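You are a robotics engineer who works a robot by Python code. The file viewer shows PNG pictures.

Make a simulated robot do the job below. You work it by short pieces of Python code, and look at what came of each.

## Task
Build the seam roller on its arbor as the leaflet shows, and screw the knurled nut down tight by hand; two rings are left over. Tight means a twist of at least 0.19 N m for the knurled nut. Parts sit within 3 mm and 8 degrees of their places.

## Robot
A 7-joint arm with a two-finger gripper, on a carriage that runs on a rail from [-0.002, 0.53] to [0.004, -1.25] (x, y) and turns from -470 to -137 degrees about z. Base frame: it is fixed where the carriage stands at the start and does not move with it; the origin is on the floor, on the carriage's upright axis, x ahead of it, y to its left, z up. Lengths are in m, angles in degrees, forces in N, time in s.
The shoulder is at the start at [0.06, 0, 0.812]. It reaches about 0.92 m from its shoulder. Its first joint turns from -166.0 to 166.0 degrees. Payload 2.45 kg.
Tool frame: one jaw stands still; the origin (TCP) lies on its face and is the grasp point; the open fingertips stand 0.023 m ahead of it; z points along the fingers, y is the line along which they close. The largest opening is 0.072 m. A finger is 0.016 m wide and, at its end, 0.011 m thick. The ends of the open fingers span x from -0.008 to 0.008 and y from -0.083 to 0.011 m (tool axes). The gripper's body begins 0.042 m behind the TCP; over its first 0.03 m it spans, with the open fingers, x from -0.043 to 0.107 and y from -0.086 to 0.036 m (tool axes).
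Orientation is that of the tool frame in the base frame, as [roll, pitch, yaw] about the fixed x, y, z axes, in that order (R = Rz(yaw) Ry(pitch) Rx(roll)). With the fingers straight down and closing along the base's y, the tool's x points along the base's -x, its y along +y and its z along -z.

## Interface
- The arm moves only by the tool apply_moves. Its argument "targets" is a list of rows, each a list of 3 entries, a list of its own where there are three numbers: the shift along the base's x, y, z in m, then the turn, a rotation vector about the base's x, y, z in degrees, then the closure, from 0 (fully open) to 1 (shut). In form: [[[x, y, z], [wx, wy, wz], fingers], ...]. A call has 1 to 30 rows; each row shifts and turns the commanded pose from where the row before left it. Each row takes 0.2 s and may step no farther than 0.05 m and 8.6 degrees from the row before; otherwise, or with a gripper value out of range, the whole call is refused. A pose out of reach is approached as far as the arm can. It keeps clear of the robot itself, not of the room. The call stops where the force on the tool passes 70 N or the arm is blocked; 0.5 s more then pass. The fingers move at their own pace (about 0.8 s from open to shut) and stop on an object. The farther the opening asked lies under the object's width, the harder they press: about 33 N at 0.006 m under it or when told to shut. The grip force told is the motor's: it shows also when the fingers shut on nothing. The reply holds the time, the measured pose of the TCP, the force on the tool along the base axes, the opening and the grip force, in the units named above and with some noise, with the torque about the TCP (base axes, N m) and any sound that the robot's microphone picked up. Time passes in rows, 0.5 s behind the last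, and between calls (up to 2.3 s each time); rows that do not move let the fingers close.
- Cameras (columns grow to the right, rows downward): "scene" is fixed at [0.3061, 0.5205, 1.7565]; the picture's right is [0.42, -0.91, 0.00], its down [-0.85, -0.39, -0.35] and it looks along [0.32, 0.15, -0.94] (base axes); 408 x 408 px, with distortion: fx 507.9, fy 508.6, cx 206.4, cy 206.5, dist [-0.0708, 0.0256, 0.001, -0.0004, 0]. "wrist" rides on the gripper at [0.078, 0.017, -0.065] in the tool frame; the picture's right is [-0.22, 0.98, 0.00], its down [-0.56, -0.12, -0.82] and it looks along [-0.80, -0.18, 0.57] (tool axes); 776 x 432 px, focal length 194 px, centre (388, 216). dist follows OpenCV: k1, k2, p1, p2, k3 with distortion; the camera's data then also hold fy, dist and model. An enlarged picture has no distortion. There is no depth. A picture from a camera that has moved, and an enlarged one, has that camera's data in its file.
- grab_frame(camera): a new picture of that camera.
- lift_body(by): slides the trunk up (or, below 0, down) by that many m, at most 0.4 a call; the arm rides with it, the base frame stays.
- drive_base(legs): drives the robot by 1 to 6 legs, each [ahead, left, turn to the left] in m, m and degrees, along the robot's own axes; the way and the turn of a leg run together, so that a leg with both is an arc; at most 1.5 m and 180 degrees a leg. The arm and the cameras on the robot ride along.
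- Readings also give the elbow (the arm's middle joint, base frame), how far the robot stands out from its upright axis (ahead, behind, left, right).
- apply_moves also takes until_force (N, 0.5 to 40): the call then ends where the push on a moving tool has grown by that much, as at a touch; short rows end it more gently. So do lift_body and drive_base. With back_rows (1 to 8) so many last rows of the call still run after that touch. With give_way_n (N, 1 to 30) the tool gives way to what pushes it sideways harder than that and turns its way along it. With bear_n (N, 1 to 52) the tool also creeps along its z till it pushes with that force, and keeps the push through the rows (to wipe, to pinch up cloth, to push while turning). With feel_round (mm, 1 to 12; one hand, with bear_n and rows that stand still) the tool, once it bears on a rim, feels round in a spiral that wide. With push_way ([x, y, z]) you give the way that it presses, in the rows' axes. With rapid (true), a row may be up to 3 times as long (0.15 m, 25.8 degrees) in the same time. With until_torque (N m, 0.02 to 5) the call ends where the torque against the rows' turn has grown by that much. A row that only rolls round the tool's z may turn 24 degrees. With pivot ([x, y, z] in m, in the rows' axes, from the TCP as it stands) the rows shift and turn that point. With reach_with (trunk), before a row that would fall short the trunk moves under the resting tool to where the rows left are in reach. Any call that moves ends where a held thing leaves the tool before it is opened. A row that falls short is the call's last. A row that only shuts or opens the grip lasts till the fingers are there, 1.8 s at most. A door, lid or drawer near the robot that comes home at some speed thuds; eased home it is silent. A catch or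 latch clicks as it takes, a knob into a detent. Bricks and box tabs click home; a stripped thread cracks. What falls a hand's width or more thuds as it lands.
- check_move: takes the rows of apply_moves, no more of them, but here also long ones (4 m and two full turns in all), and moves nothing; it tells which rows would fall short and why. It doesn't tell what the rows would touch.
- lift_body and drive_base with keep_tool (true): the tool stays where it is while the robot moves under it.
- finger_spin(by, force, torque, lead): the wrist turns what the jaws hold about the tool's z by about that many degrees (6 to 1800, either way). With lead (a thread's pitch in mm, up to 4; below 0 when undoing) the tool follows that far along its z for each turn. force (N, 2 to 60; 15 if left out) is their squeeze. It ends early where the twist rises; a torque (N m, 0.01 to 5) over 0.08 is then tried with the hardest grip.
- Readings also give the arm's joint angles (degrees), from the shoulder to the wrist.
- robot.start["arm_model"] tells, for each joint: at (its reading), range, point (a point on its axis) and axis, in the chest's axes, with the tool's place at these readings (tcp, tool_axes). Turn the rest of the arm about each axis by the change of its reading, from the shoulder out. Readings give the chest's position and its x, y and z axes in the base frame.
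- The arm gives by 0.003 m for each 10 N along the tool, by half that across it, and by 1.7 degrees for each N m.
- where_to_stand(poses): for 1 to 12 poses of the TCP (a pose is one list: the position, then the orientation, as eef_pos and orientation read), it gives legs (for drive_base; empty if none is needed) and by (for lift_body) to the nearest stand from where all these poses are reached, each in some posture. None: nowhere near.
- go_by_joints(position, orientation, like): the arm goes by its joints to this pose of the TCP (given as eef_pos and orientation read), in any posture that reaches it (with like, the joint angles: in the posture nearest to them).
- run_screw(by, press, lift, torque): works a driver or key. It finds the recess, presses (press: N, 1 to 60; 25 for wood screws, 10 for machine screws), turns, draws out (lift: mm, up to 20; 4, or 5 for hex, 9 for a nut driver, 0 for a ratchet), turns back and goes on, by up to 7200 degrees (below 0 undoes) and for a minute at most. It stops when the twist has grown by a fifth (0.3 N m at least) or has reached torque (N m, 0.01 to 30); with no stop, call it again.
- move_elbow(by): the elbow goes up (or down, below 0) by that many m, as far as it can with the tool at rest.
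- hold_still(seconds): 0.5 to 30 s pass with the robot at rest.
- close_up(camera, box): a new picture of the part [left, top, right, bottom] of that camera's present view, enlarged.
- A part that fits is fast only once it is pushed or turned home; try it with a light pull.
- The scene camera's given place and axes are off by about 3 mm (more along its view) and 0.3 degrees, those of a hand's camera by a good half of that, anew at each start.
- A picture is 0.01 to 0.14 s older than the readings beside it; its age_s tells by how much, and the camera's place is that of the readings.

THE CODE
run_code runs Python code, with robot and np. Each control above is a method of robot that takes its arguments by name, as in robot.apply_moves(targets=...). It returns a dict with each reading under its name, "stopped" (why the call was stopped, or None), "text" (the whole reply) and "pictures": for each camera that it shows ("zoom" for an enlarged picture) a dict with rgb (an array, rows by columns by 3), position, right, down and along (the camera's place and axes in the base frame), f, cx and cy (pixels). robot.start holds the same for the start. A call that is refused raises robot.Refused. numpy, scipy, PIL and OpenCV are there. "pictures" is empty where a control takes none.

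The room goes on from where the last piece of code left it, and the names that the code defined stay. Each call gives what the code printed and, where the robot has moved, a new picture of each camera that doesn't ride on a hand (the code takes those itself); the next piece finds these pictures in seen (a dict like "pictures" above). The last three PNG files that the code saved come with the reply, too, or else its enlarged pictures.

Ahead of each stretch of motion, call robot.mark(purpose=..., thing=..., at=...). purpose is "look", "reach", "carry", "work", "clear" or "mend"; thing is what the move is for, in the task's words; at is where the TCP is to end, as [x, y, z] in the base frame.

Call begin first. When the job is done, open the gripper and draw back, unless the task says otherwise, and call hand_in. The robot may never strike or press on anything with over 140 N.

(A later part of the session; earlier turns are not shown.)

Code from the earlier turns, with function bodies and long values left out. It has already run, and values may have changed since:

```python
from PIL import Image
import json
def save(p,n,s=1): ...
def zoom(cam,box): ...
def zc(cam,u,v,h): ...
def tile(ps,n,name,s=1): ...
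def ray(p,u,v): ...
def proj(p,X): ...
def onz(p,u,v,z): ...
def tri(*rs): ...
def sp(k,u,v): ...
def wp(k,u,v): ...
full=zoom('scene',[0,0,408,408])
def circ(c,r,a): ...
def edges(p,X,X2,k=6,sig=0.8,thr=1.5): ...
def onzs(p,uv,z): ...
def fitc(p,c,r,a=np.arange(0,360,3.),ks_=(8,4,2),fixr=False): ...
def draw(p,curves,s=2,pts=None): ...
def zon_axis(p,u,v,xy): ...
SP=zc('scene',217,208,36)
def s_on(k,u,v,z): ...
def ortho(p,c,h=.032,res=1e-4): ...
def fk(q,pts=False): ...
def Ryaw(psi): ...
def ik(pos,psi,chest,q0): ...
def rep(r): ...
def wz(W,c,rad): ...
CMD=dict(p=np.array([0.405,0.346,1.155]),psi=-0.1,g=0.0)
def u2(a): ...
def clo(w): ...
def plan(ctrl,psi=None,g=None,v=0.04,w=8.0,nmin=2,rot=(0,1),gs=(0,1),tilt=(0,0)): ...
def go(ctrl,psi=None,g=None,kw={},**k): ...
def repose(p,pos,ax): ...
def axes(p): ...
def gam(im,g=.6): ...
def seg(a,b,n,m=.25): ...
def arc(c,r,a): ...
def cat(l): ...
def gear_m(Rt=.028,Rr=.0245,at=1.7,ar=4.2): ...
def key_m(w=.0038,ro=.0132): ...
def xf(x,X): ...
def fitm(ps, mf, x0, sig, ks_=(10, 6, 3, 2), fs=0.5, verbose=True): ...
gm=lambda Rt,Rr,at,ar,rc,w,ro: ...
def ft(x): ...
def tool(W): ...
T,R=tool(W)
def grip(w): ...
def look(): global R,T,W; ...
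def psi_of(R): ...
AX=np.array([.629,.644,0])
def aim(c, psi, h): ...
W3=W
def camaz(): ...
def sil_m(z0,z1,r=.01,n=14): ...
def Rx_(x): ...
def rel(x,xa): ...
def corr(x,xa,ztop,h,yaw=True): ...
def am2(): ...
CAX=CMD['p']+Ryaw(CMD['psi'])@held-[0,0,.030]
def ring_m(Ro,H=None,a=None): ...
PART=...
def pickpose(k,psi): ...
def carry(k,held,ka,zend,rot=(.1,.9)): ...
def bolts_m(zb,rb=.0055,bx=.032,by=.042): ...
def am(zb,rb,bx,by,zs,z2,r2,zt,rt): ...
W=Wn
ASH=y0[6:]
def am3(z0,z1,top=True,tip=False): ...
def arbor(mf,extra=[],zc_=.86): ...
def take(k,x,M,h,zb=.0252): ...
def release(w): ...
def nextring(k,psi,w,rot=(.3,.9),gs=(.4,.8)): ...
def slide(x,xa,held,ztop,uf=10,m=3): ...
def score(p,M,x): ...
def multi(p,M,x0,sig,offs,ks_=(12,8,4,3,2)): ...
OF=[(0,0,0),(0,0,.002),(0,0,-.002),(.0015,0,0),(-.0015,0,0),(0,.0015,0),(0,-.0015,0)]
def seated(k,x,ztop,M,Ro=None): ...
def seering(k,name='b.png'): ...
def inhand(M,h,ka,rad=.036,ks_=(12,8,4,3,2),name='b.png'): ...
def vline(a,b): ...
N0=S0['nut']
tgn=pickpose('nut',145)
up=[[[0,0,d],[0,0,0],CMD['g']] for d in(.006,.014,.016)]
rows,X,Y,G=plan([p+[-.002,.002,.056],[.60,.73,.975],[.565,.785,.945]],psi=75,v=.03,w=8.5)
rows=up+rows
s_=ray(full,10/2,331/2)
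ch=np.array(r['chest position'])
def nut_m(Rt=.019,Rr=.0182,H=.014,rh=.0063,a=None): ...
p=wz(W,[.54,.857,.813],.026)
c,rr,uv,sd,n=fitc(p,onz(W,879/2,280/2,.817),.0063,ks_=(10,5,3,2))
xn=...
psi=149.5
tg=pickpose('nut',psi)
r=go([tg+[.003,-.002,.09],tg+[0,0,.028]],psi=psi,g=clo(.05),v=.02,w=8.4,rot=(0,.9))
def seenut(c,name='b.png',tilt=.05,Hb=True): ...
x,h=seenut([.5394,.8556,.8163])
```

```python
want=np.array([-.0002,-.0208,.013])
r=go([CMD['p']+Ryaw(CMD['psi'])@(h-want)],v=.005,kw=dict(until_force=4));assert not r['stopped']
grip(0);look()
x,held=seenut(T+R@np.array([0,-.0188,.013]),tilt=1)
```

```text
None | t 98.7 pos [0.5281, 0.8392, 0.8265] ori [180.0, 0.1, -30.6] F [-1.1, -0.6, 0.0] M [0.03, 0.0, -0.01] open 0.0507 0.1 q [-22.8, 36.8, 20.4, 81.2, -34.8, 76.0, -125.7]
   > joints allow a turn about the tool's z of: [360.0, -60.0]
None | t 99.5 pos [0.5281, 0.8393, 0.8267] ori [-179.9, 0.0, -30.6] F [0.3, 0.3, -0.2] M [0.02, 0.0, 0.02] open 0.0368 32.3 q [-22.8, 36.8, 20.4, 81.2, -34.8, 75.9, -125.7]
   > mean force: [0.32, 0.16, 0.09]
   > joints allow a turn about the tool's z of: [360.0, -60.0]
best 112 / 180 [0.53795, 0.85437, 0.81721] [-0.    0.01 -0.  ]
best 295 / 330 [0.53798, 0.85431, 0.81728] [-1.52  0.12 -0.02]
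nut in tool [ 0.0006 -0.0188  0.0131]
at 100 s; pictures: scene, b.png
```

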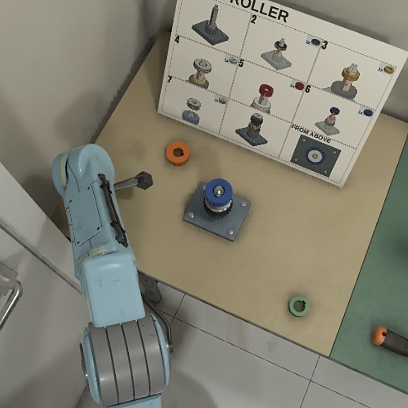

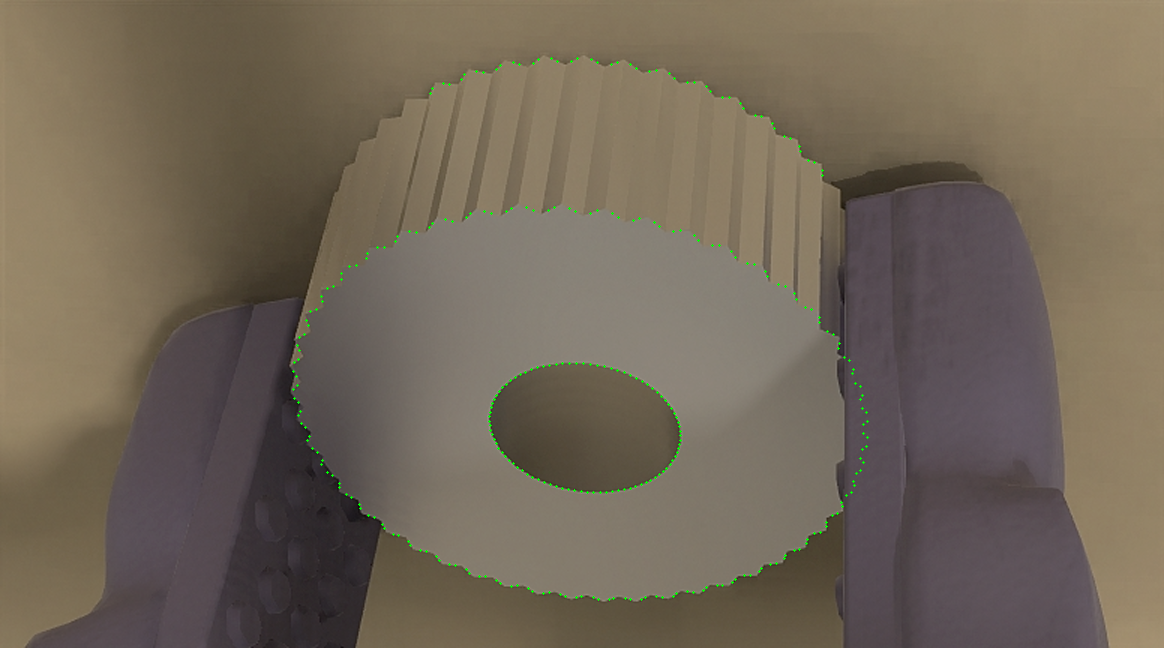

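```python
psi=120;tg=CAX+[0,0,.091+.014]-Ryaw(psi)@held
robot.mark(purpose='carry',thing='knurled nut',at=(tg-[0,0,.013]).tolist())
ctrl=[CMD['p']+[0,0,.05],np.r_[CMD['p'][:2]*.7+tg[:2]*.3,.975],np.r_[tg[:2],.99],tg]
rows,X,Y,G=plan(ctrl,psi,v=.028)
C=np.array([p+Ryaw(y)@held for p,y in zip(X,Y)])-CAX;near=np.hypot(C[:,0],C[:,1])<.07;cl=(C[near,2]-.014-.081).min();assert cl>.008
r=go(ctrl,psi=psi,v=.028,rot=(.3,.9));look();assert not r['stopped']
x,held=seenut(T+R@held,tilt=1)
print(seated('blue',x,.068,ring_m(.024)))
a,D=camaz()
Mt=cat([arc([0,0,ASH[5]],ASH[6],a+np.arange(-100,101,5)),arc([0,0,ASH[5]],.006,a+np.arange(-60,61,10))])
p=wz(W,np.r_[x[:2],.92],.02);xa=multi(p,Mt,np.r_[x[:2],.850,0,0,0],[.002,.002,.002,.01,.01,.01],OF);rel(x,xa)
Image.fromarray(gam(draw(p,[xf(xa,Mt[0])],2),.8)).save('a.png')
```

```text
None | t 103.4 pos [0.6131, 0.6354, 0.9664] ori [-179.8, 0.1, -59.8] F [0.7, -0.4, -2.1] M [-0.02, 0.05, -0.02] open 0.0368 32.7 q [-6.2, 31.4, 12.0, 64.2, -38.1, 102.4, -135.1]
   > joints allow a turn about the tool's z of: [360.0, -40.0]
best 113 / 180 [0.63021, 0.64316, 0.95702] [ 0.   -0.01 -0.02]
best 292 / 330 [0.6302, 0.64312, 0.95705] [-0.86  0.08 -0.2 ]
nut in tool [ 0.0006 -0.0188  0.0131]
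best 74 / 97 [0.62868, 0.6432, 0.86111] [180.49   0.    -0.  ]
best 86 / 199 [0.6285, 0.64342, 0.91688] [179.95   0.23  -0.  ]
blue over gear top [-0.17  0.22 55.77] wanted 56.0
True
best 40 / 54 [0.62859, 0.6434, 0.84946] [-0.  0. -0.]
ring top in arbor frame mm [  1.61  -0.28 107.59] yaw err 179.14 tilt [ 0.08 -0.2 ]
at 103 s; pictures: scene, b.png, c.png, a.png
```

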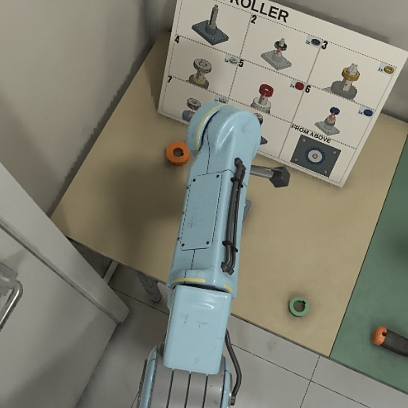

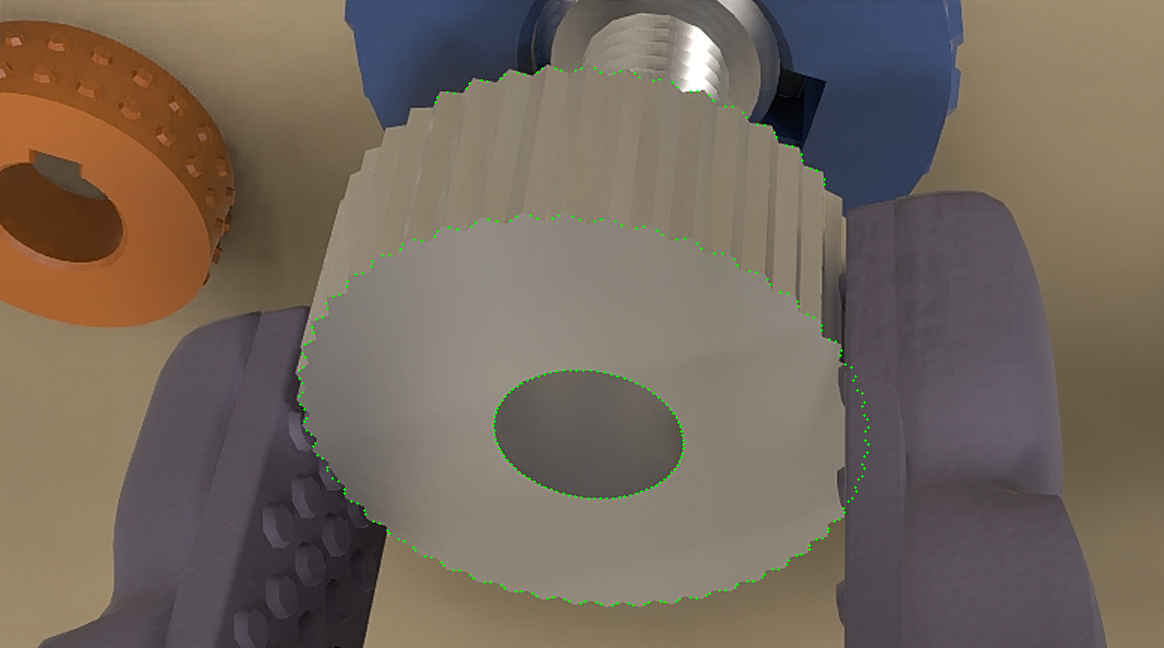

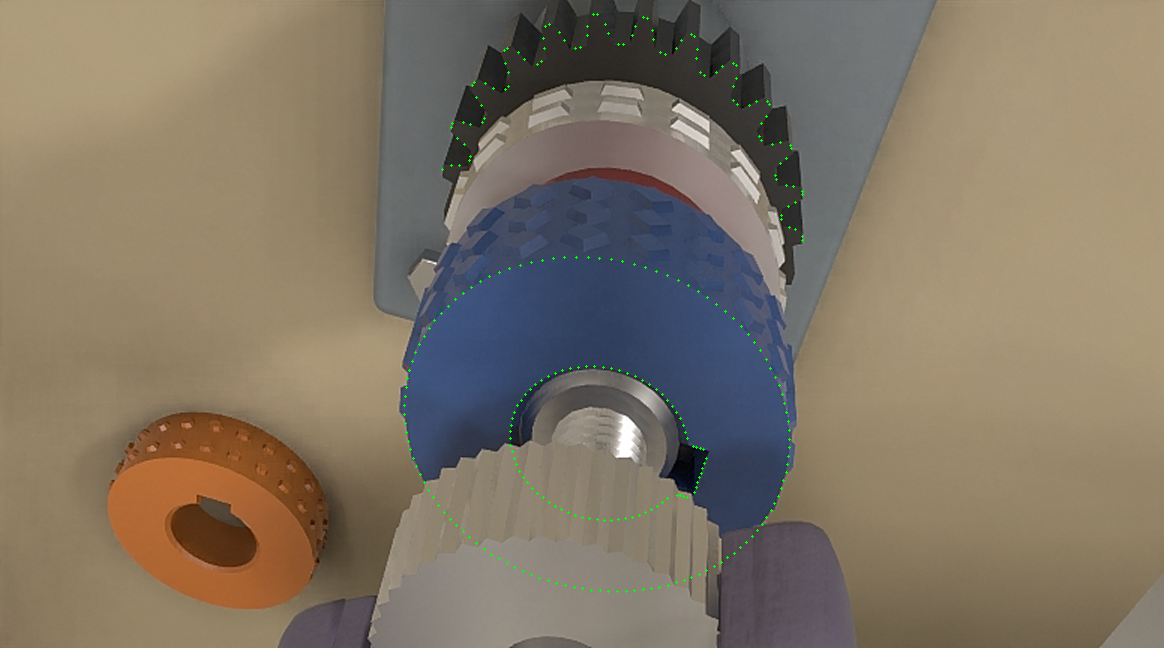

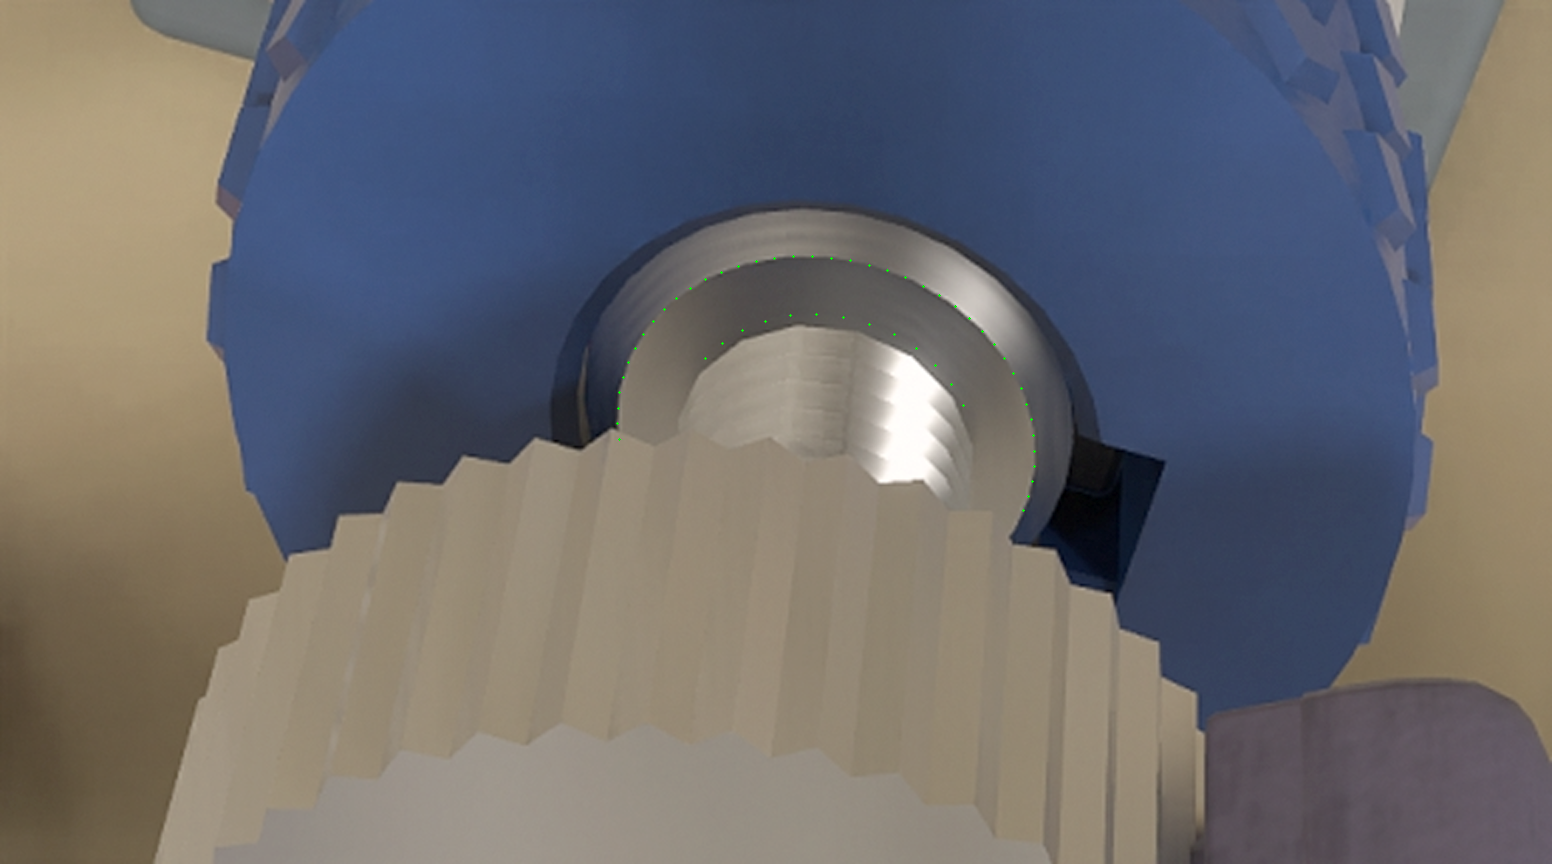

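```python
def nutrel(name='b.png',c=None):
    x,h=seenut(T+R@held if c is None else c,tilt=1,name=name)
    c=np.r_[x[:2],.8495];p=wz(W,c+[0,0,.012],.036)
    a,D=camaz();X,X2=gear_m(.028,.0245,1.87,4.2);sel=np.cos(np.arctan2(X[:,1],X[:,0])+np.pi-np.radians(a))>0.1
    y=multi(p,(X[sel],X2[sel]),np.r_[c+[0,0,.012],180.4,0,0],[.002,.002,.002,1,.05,.05],OF)
    p2=wz(W,c+[0,0,.062],.04);Mb=cat([arc([0,0,0],.024,a+np.arange(-100,101,2.5)),arc([0,0,-.018],.024,a+np.arange(-60,61,3))])
    z=multi(p2,Mb,np.r_[y[:3]+[0,0,.056],0,0,0],[.001,.001,.001,.01,.05,.05],OF[:3])
    print('nut-gear',((x[:3]-y[:3])*1000).round(2),'nut-blue',((x[:3]-z[:3])*1000).round(2),'gap',round((x[2]-z[2])*1000-14,2),'tilt',x[4:6].round(2))
    Image.fromarray(gam(draw(p2,[xf(z,Mb[0]),xf(y,X[sel])],1.5),.8)).save('c.png');return x,h,y,z
r=go([CMD['p']+[-.0014,.0002,-.006],CMD['p']+[-.0014,.0002,-.0122]],v=.005,kw=dict(until_force=5));look()
x,held,y,z=nutrel()
```

```text
None | t 104.6 pos [0.6114, 0.6352, 0.9548] ori [-179.8, 0.1, -59.8] F [-0.4, -0.7, -0.4] M [-0.03, 0.01, 0.02] open 0.0368 33.0 q [-6.0, 31.2, 12.2, 66.9, -36.8, 99.2, -133.4]
   > joints allow a turn about the tool's z of: [360.0, -40.0]
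best 114 / 180 [0.62689, 0.64195, 0.94567] [ 0.    0.   -0.01]
best 293 / 330 [0.62688, 0.64195, 0.94566] [ 6.62  0.18 -0.11]
nut in tool [ 0.0006 -0.0188  0.0131]
best 74 / 98 [0.62657, 0.64151, 0.86251] [180.46   0.    -0.  ]
best 90 / 122 [0.62646, 0.64163, 0.9183] [-0. -0. -0.]
nut-gear [ 0.31  0.44 83.15] nut-blue [ 0.42  0.32 27.36] gap 13.36 tilt [ 0.18 -0.11]
at 105 s; pictures: scene, b.png, c.png
```

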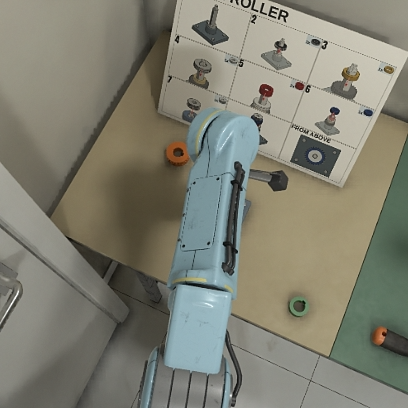

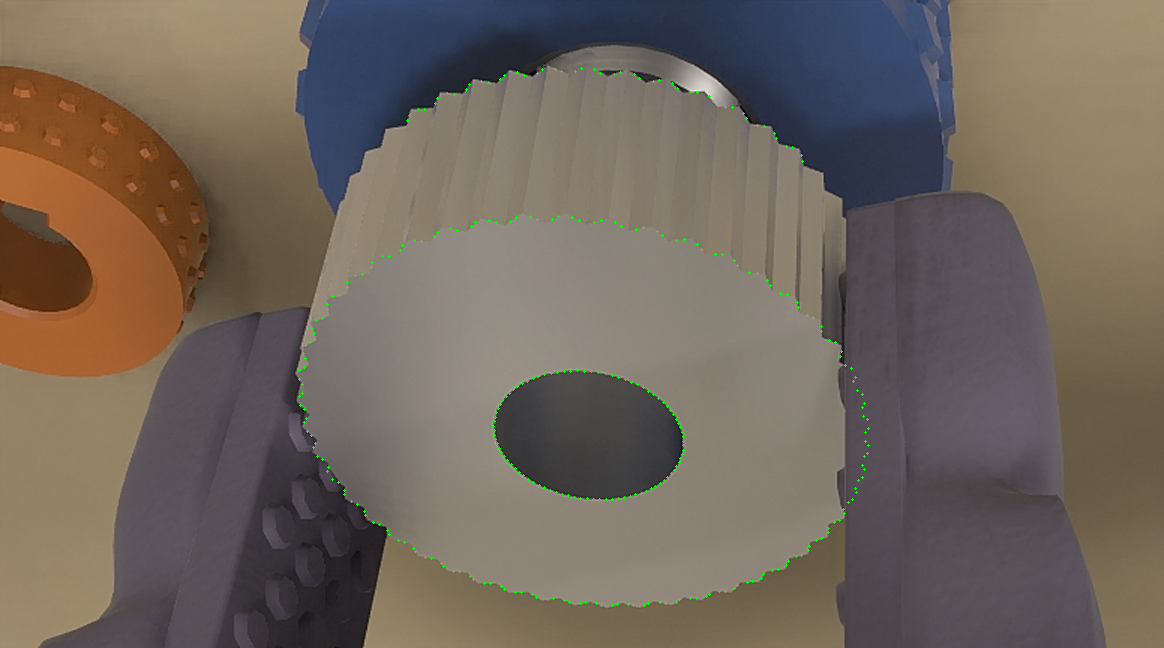

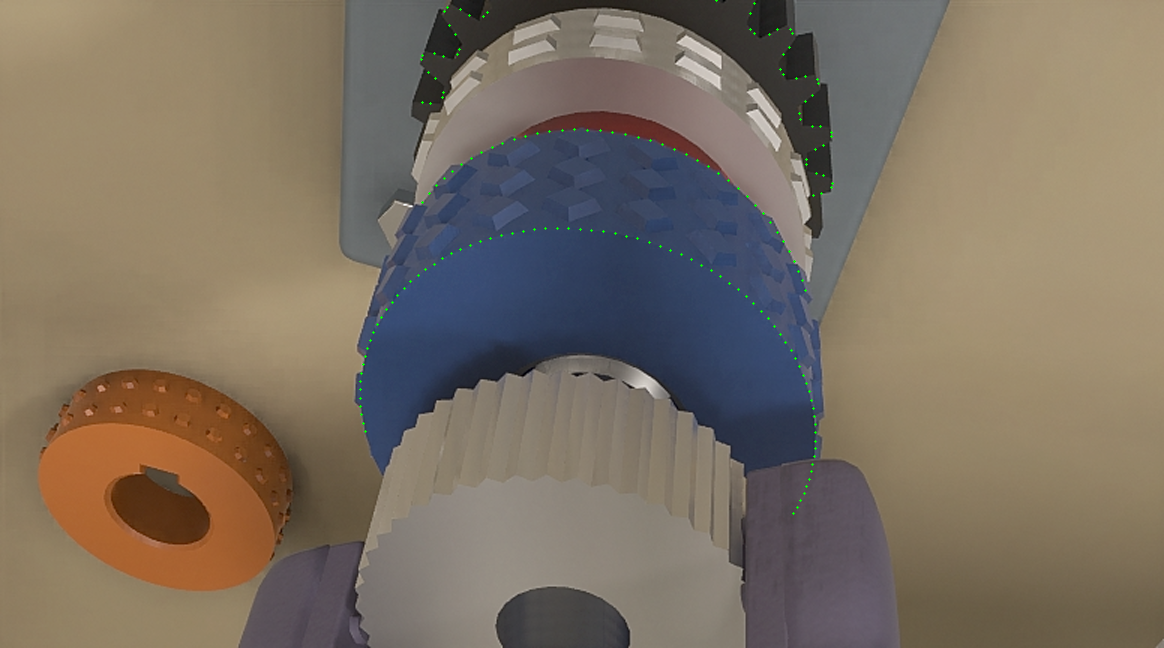

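```python
rows=[[[-.00015*(i<2),-.0001*(i<2),-.001],[0,0,0],1.0] for i in range(11)]
r=rep(robot.apply_moves(targets=rows,until_force=4));look()
x,held,y,z=nutrel()
```

```text
stopped in row 7: the force on the tool changed by as much as was asked; the commanded pose now lies on the row's line, as far along as the tool got | t 106.6 pos [0.6106, 0.6342, 0.9486] ori [-179.8, 0.0, -59.8] F [0.6, -0.6, 0.7] M [0.0, 0.02, 0.01] open 0.0368 33.0 q [-5.8, 31.1, 12.3, 67.9, -36.3, 97.9, -132.8]
   > joints allow a turn about the tool's z of: [360.0, -40.0]
   > stopped in row 7: the force on the tool changed by as much as was asked; the commanded pose now lies on the row's line, as far along as the tool got
best 110 / 180 [0.62779, 0.64263, 0.93812] [-0.  0. -0.]
best 289 / 330 [0.6278, 0.64243, 0.9383] [-0.01 -0.   -0.14]
nut in tool [ 0.0009 -0.0188  0.0134]
best 72 / 98 [0.62787, 0.64282, 0.86049] [180.45   0.    -0.  ]
best 96 / 122 [0.62771, 0.64298, 0.91623] [-0. -0.  0.]
nut-gear [-0.07 -0.39 77.81] nut-blue [ 0.08 -0.56 22.07] gap 8.07 tilt [-0.   -0.14]
at 107 s; pictures: scene, b.png, c.png
```

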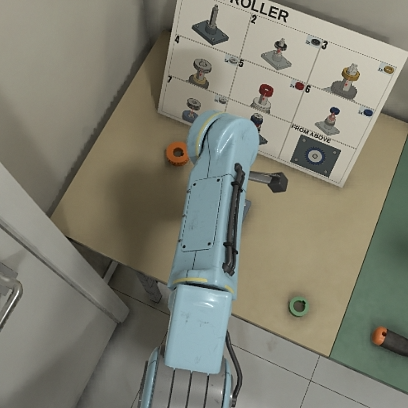

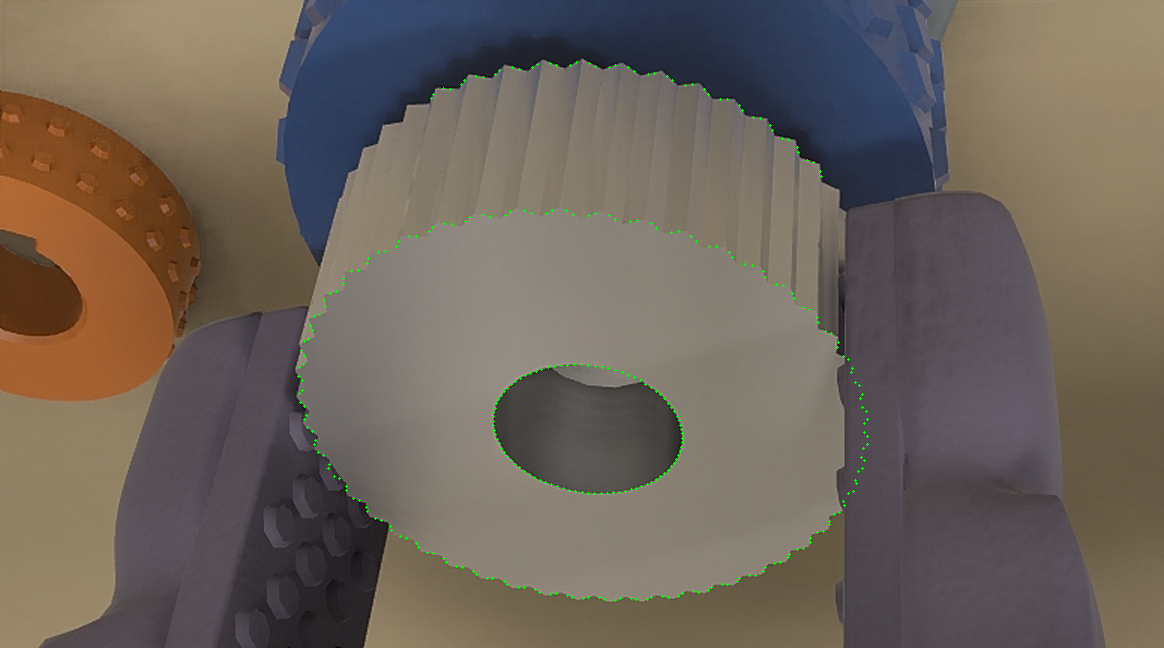

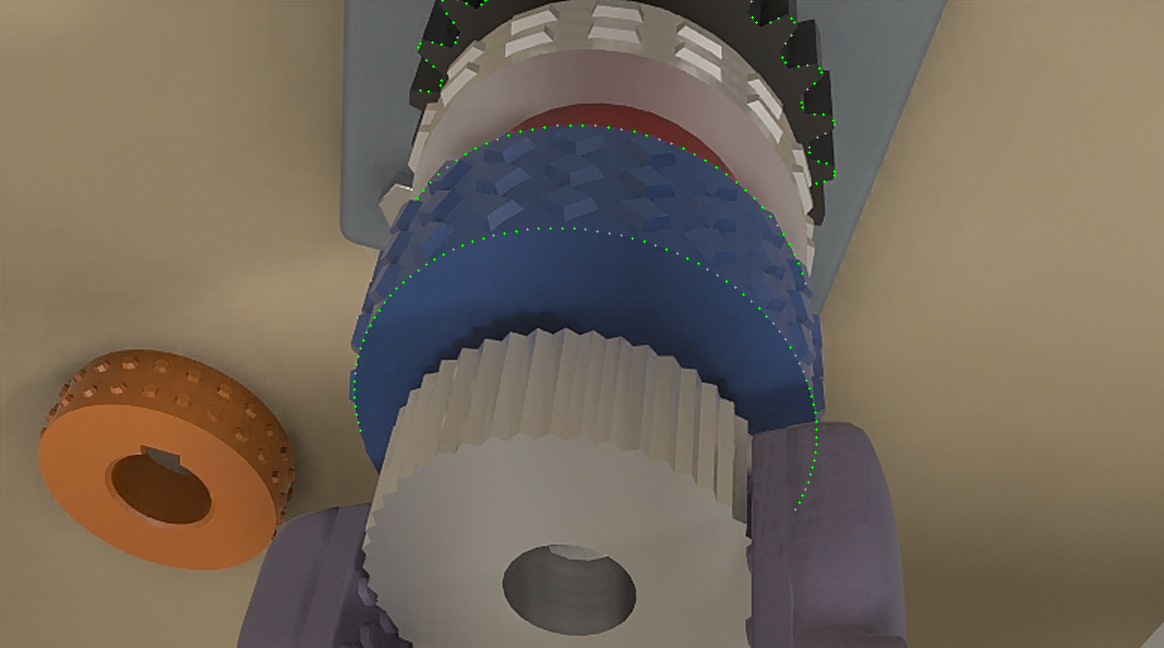

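```python
robot.mark(purpose='work',thing='knurled nut',at=[.611,.6345,.9405])
r=rep(robot.finger_spin(by=360,force=15,torque=0.3,lead=1.75));look()
x,h,y,z=nutrel(c=np.array([.628,.6428,.9375]))
```

```text
the force on the tool changed by as much as was asked; the commanded pose is now the measured one | t 143.0 pos [0.6109, 0.6335, 0.957] ori [179.9, 0.0, 31.9] F [-0.5, -0.7, 0.8] M [-0.01, 0.01, 0.04] open 0.072 0.0 q [-37.2, 36.7, -47.0, 66.2, -7.4, 105.4, 109.7]
   > stopped: the force on the tool changed by as much as was asked; the commanded pose is now the measured one
   > fingers rolled: 303.0
   > strokes: 6
best 116 / 180 [0.62705, 0.64201, 0.93873] [0.   0.01 0.01]
best 304 / 330 [0.62715, 0.64204, 0.93888] [-4.11  0.1   0.09]
nut in tool [0.0181 0.0008 0.0239]
best 75 / 97 [0.62667, 0.64199, 0.8627] [180.55   0.    -0.  ]
best 85 / 122 [0.62672, 0.64202, 0.91845] [0.   0.   0.02]
nut-gear [ 0.48  0.06 76.18] nut-blue [ 0.43  0.02 20.42] gap 6.42 tilt [0.1  0.09]
at 143 s; pictures: scene, b.png, c.png
```

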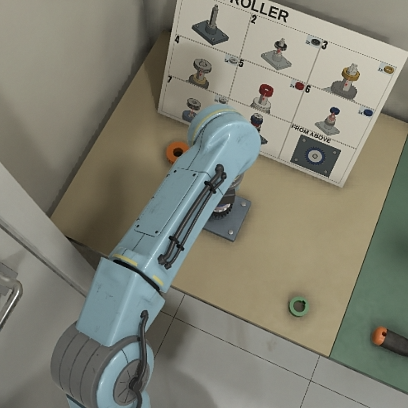

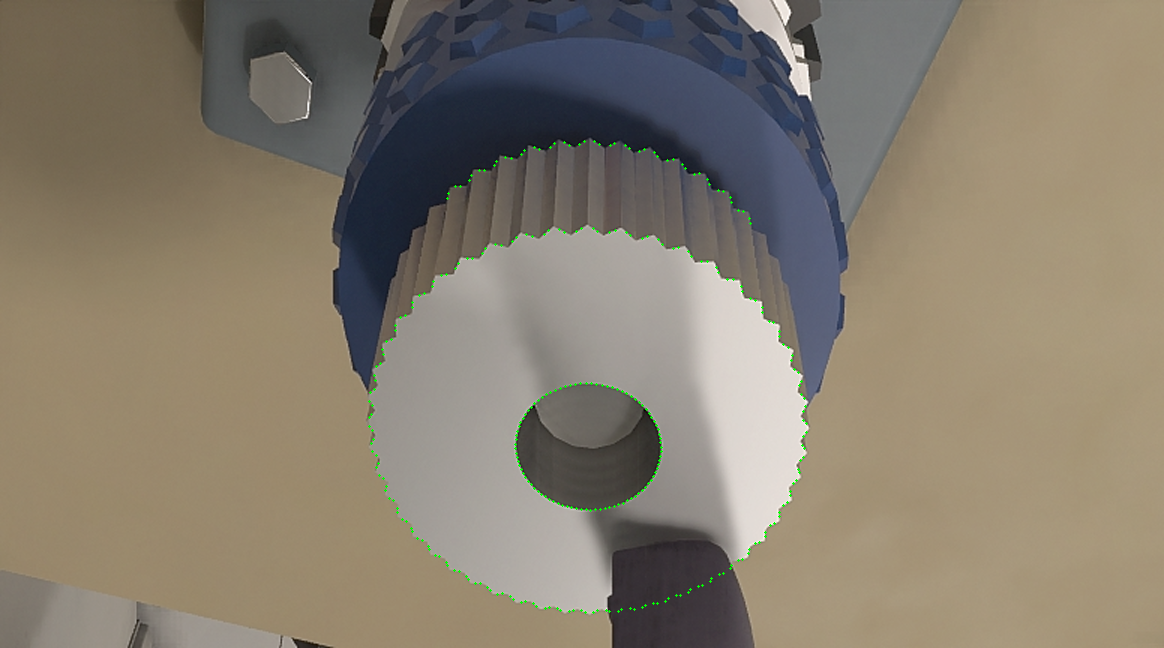

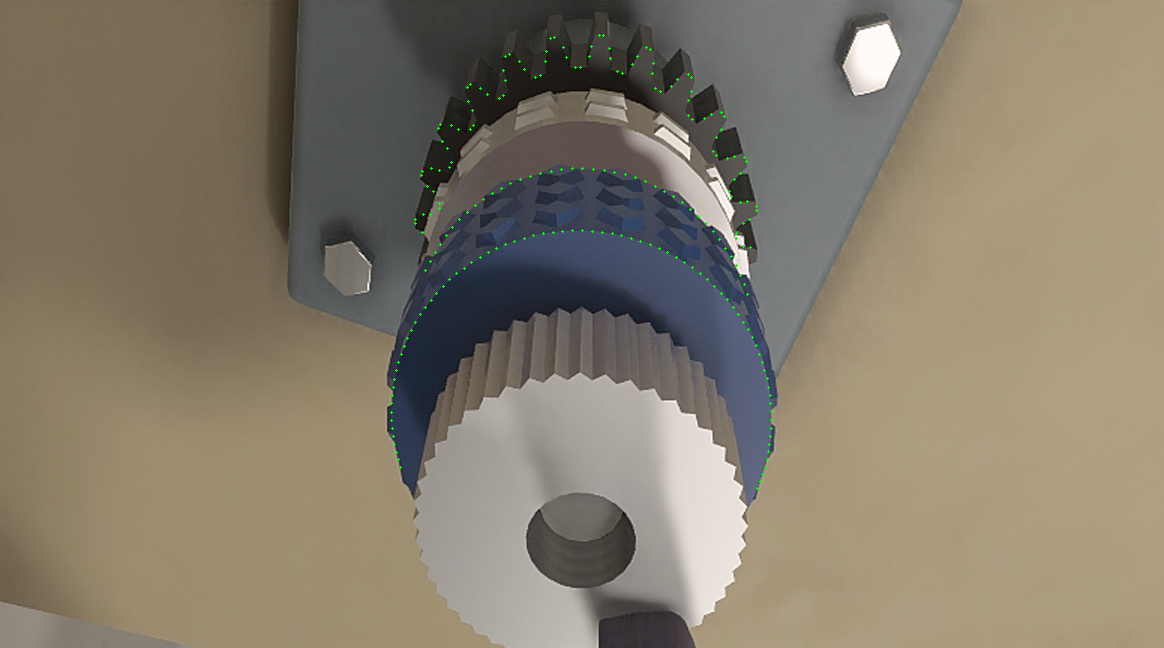

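```python
CMD.update(p=np.array(r['eef_pos']),psi=psi_of(R),g=0.0);print(CMD)
nc=CMD['p']+R@h;GAP=.0037;RN=.0188
tg=nc-Ryaw(120)@np.array([0,-RN-GAP,.0125])
robot.mark(purpose='mend',thing='knurled nut',at=tg.tolist())
w=np.array([.3,.7]+[1]*10+[.7,.3]);w/=w.sum();d=tg-CMD['p'];dp=120-CMD['psi']
rows=[[[0,0,.003],[0,0,0],0.],[[d[0],d[1],.003],[0,0,0],0.]]+[[[0,0,0],(-R[:,2]*0+np.array([0,0,dp*k])).tolist(),clo(.047)*min(1,(i+1)/4)] for i,k in enumerate(w)]
rows=json.loads(json.dumps(rows,default=float));print(robot.check_move(targets=rows)['text'])
r=rep(robot.apply_moves(targets=rows));CMD.update(p=CMD['p']+[d[0],d[1],.006],psi=120,g=clo(.047));look()
x,h=seenut(np.array([.628,.6428,.938]))
```

```text
{'p': array([0.6109, 0.6335, 0.957 ]), 'psi': np.float64(-148.01455814482338), 'g': 0.0}
every row is in reach
None | t 146.6 pos [0.6065, 0.6318, 0.9637] ori [179.9, -0.2, -60.1] F [-0.9, 0.6, -0.1] M [0.02, -0.03, 0.02] open 0.0471 0.0 q [-3.4, 30.7, 16.6, 66.4, -40.0, 101.3, -132.9]
   > joints allow a turn about the tool's z of: [360.0, -40.0]
best 115 / 180 [0.62859, 0.64367, 0.93705] [-0.   -0.02  0.  ]
best 314 / 330 [0.62859, 0.64366, 0.93705] [-3.78  0.    0.01]
nut in tool [ 0.     -0.0235  0.0303]
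at 147 s; pictures: scene, b.png
```

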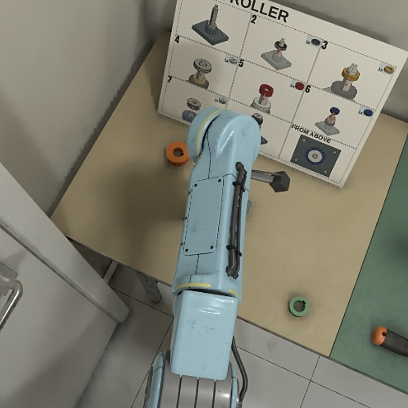

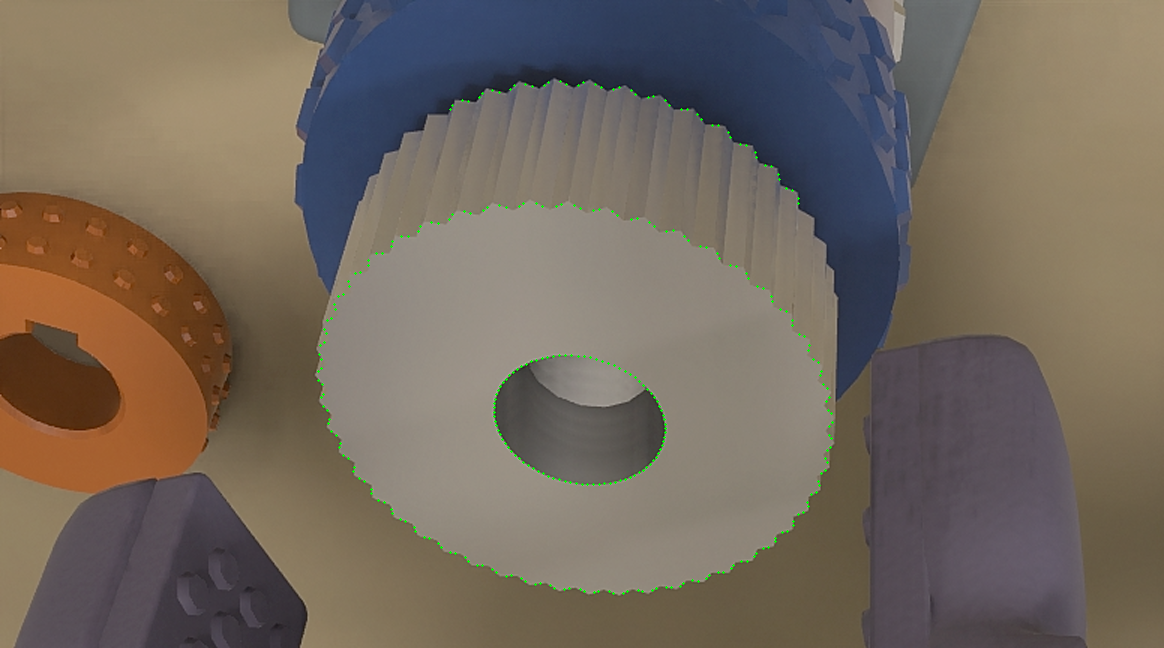

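```python
def J(rows): return json.loads(json.dumps(rows,default=lambda o:o.tolist() if hasattr(o,'tolist') else float(o)))
def twist(r):
    a=RN*u2(r['orientation'][2]-180+90);F=r['force'];t=r['moment'][2]+a[0]*F[1]-a[1]*F[0];print('   twist about the arbor',round(t,3));return t
def close_in(gap):
    d=-gap*u2(CMD['psi']+90);CMD['p']=CMD['p']+d;CMD['g']=clo(.029)
    return rep(robot.apply_moves(targets=J([[d,[0,0,0],clo(.041)],[[0,0,0],[0,0,0],CMD['g']]])))
def stroke(by,ut=.3,step=8.5):
    n=int(np.ceil(by/step));a=by/n;pv=-RN*u2(CMD['psi']+90);c=CMD['p']+pv;p0=CMD['psi']
    r=rep(robot.apply_moves(targets=J([[[0,0,-.00175*a/360],[0,0,-a],CMD['g']]]*n),pivot=pv.tolist(),until_torque=ut));twist(r)
    done=by if not r['stopped'] else (p0-(r['orientation'][2]-180)+5)%360-5
    CMD['psi']=p0-done;CMD['p']=c+RN*u2(CMD['psi']+90)-[0,0,.00175*done/360];print('   turned',done);return r
robot.mark(purpose='work',thing='knurled nut',at=[.611,.6345,.9405])
r=go([CMD['p']+[0,0,-.0173]-.001*u2(210)],v=.006)
r=close_in(.0037);twist(r);assert np.linalg.norm(r['force'])<12
r=stroke(250);look()
x,h,y,z=nutrel(c=T+R@np.array([0,-RN,.013]))
```

```text
None | t 148.0 pos [0.6085, 0.6332, 0.9479] ori [179.9, -0.1, -60.2] F [0.2, -0.3, -0.2] M [-0.01, 0.03, 0.03] open 0.0471 0.0 q [-3.1, 31.1, 16.8, 68.9, -38.5, 97.6, -130.8]
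   > joints allow a turn about the tool's z of: [360.0, -50.0]
None | t 148.9 pos [0.611, 0.6343, 0.9459] ori [179.9, -0.1, -60.3] F [-4.1, -1.7, 1.2] M [0.0, 0.04, 0.0] open 0.0373 32.7 q [-3.4, 31.6, 16.7, 67.9, -38.9, 98.2, -130.9]
   > joints allow a turn about the tool's z of: [360.0, -50.0]
   twist about the arbor -0.01
None | t 156.0 pos [0.6423, 0.6309, 0.9461] ori [179.9, 0.3, 50.1] F [-2.9, -6.1, -0.4] M [-0.05, 0.06, 0.15] open 0.0373 32.2 q [-30.9, 40.7, -41.2, 58.6, -9.3, 107.8, 92.0]
   > joints allow a turn about the tool's z of: [140.0, -290.0]
   twist about the arbor 0.027
   turned 250
best 114 / 180 [0.62831, 0.64191, 0.93616] [ 0.   -0.    0.01]
best 295 / 330 [0.62857, 0.64202, 0.93642] [0.94 0.01 0.01]
nut in tool [-0.     -0.0189  0.0133]
best 78 / 98 [0.62818, 0.64176, 0.8615] [180.05  -0.    -0.  ]
best 95 / 122 [0.62812, 0.64187, 0.91737] [-0.   -0.   -0.02]
nut-gear [ 0.39  0.27 74.92] nut-blue [ 0.45  0.15 19.04] gap 5.04 tilt [0.01 0.01]
at 156 s; pictures: scene, b.png, c.png
```

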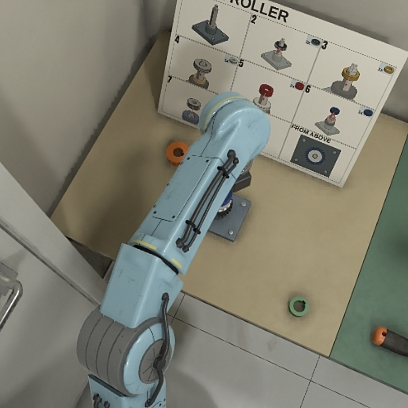

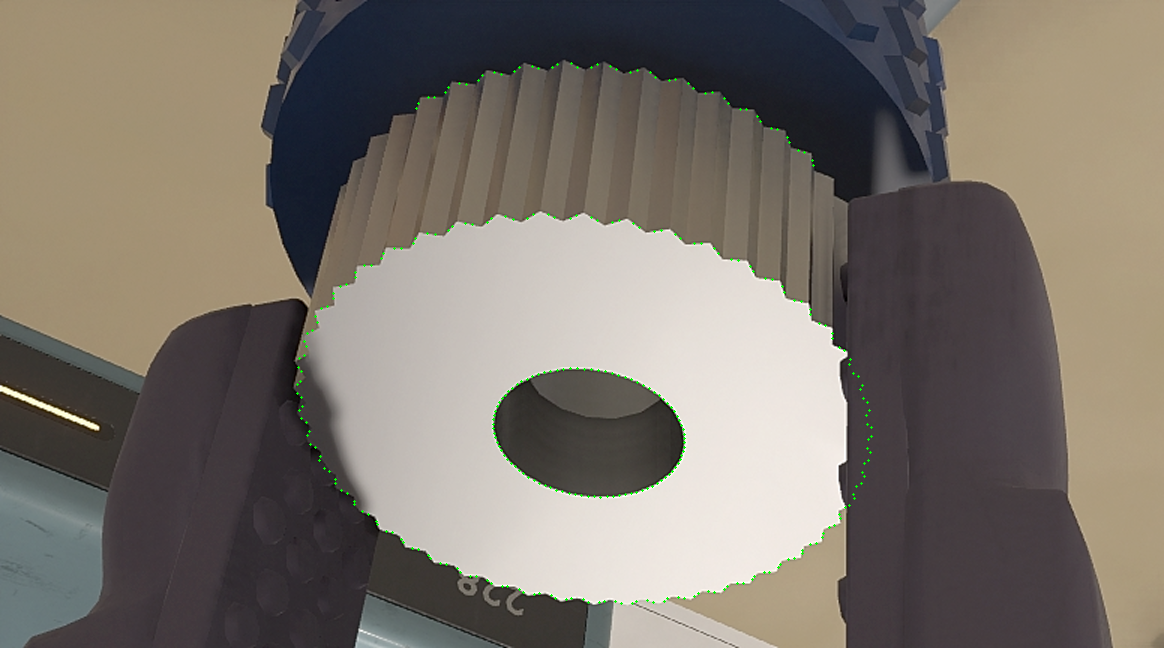

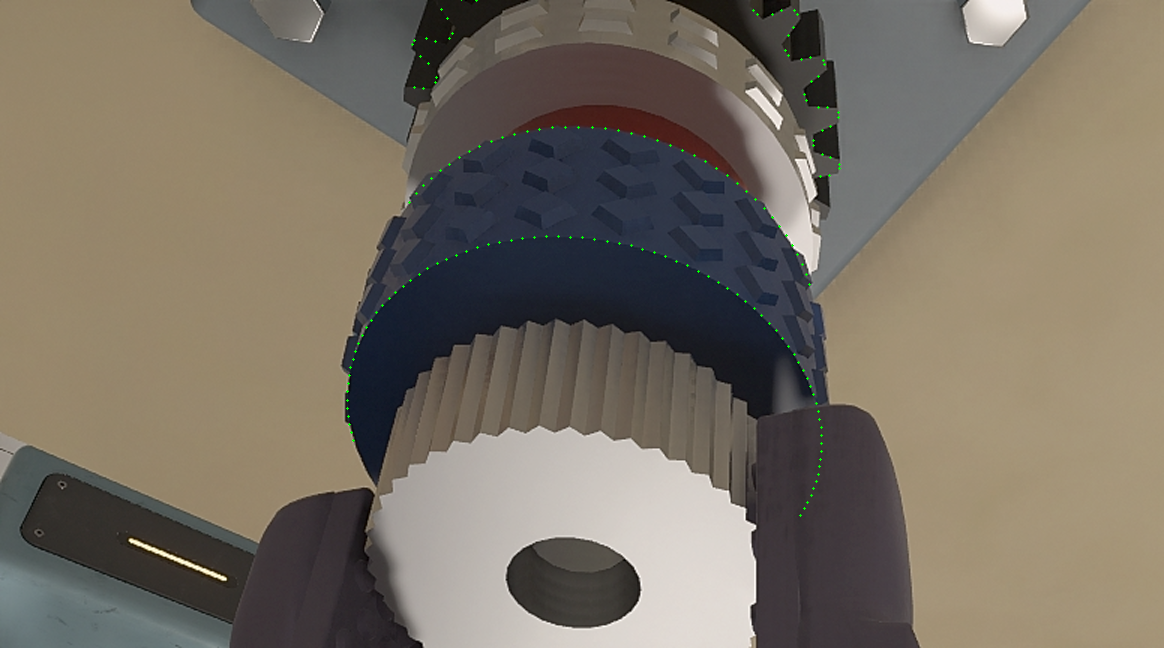

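```python
def wind_back(psi,shift=(0,0,0),gap=.004):
    d=gap*u2(CMD['psi']+90)+np.array(shift);CMD['p']=CMD['p']+d;CMD['g']=clo(.047)
    rep(robot.apply_moves(targets=J([[[0,0,0],[0,0,0],CMD['g']],[d,[0,0,0],CMD['g']]])))
    pv=-(RN+gap)*u2(CMD['psi']+90);c=CMD['p']+pv;dp=psi-CMD['psi']
    w=np.array([.35,.7]+[1]*int(np.ceil(dp/17-2))+[.7,.35]);w/=w.sum();rows=J([[[0,0,0],[0,0,dp*k],CMD['g']] for k in w])
    try: r=robot.apply_moves(targets=rows,pivot=pv.tolist())
    except robot.Refused as e:
        print('refused:',e);r=robot.apply_moves(targets=rows,pivot=pv.tolist(),rapid=True)
    rep(r);assert not r['stopped'];CMD.update(psi=psi,p=c+(RN+gap)*u2(psi+90));return r
wind_back(125,(-.0005,-.0005,0));look()
x,h=seenut(T+R@np.array([0,-RN-.004,.013]));assert abs(h[0])<.002 and abs(h[1]+RN+.004)<.002
r=close_in(.004);twist(r);assert np.linalg.norm(r['force'])<12
r=stroke(257,step=8.58);look()
x,h,y,z=nutrel(c=T+R@np.array([0,-RN,.013]))
```

```text
None | t 157.5 pos [0.646, 0.6292, 0.9453] ori [180.0, 0.3, 50.0] F [0.8, -0.1, 0.6] M [0.0, 0.02, 0.0] open 0.0472 0.1 q [-30.2, 41.2, -41.1, 57.6, -9.3, 108.4, 91.6]
   > joints allow a turn about the tool's z of: [140.0, -290.0]
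refused: row 2 steps farther than a row can; nothing moved
None | t 161.3 pos [0.6083, 0.6304, 0.9466] ori [179.7, -0.3, -55.0] F [0.8, 0.5, 0.7] M [0.01, -0.03, 0.0] open 0.0472 0.1 q [-2.0, 31.1, 18.3, 69.0, -39.4, 97.7, -135.7]
   > joints allow a turn about the tool's z of: [360.0, -40.0]
best 119 / 180 [0.62859, 0.6425, 0.93688] [ 0.   -0.02 -0.01]
best 321 / 334 [0.62857, 0.64259, 0.9368] [-6.3   0.04 -0.05]
nut in tool [ 0.0003 -0.0236  0.0143]
None | t 162.2 pos [0.6121, 0.6316, 0.9459] ori [179.8, -0.3, -55.1] F [0.9, 1.0, 3.1] M [-0.02, 0.02, -0.03] open 0.0364 32.3 q [-2.4, 31.8, 18.2, 68.0, -39.7, 98.0, -135.5]
   > joints allow a turn about the tool's z of: [360.0, -40.0]
   twist about the arbor -0.036
None | t 170.6 pos [0.6406, 0.6303, 0.9449] ori [179.9, 0.1, 47.8] F [-0.4, -3.0, -1.2] M [-0.04, 0.18, 0.07] open 0.0363 31.0 q [-31.2, 40.3, -41.4, 59.6, -8.8, 106.8, 94.6]
   > joints allow a turn about the tool's z of: [140.0, -290.0]
   twist about the arbor 0.023
   turned 257
best 112 / 180 [0.62758, 0.64183, 0.93544] [-0.   -0.01  0.02]
best 283 / 334 [0.62789, 0.64194, 0.93574] [-6.22  0.1  -0.02]
nut in tool [ 0.0004 -0.0184  0.0133]
best 76 / 97 [0.62748, 0.6418, 0.86206] [179.44  -0.    -0.  ]
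best 95 / 122 [0.62739, 0.64182, 0.91785] [-0.    0.01 -0.02]
nut-gear [ 0.41  0.14 73.68] nut-blue [ 0.5   0.12 17.88] gap 3.88 tilt [ 0.1  -0.02]
at 171 s; pictures: scene, b.png, c.png
```

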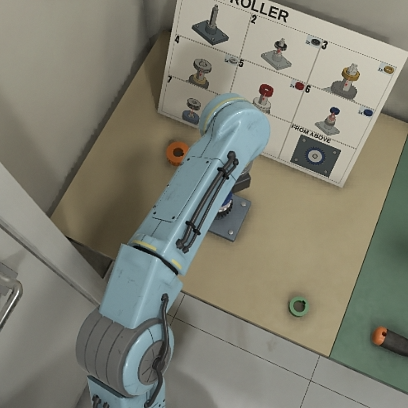

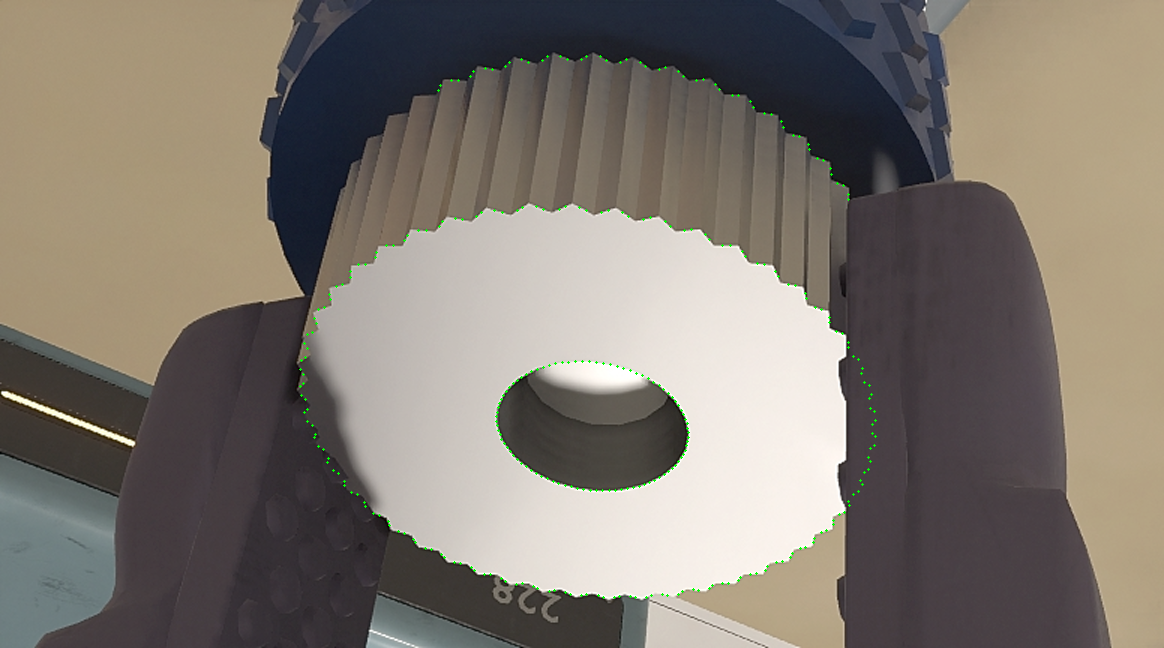

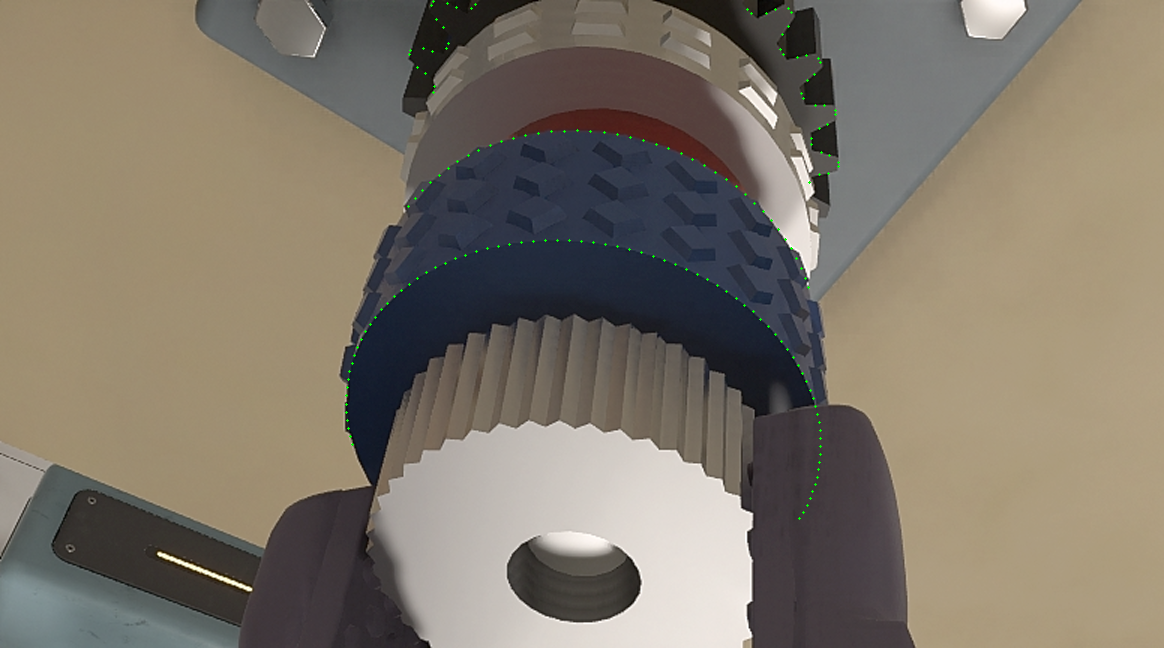

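```python
S2=zc('scene',217,208,36)
tile([SP,S2,((SP['rgb'].astype(int)+S2['rgb'])//2).astype(np.uint8)],3,'b.png',1.4)
def plate():
    ps=[wz(W,AX+[sx*.032,sy*.042,.82],.012) for sx,sy in((1,1),(1,-1),(-1,1),(-1,-1))];ps=[p for p in ps if p];Mb=bolts_m(*ASH[:4])
    xa=fitm(ps,lambda:Mb,np.r_[y[:3]-[0,0,.0115],y[3]-180.3,0,0],[.002,.002,.002,3,.02,.02],ks_=(14,8,5,3,2))
    tile([gam(draw(p,[xf(xa,Mb[0])],1),.75) for p in ps],2,'a.png');return xa
xa=plate()
```

```text
fit [0.62764, 0.64223, 0.85006] [-0.94 -0.    0.  ] [] rms 0.49 42 / 72
at 171 s; pictures: b.png, a.png
```

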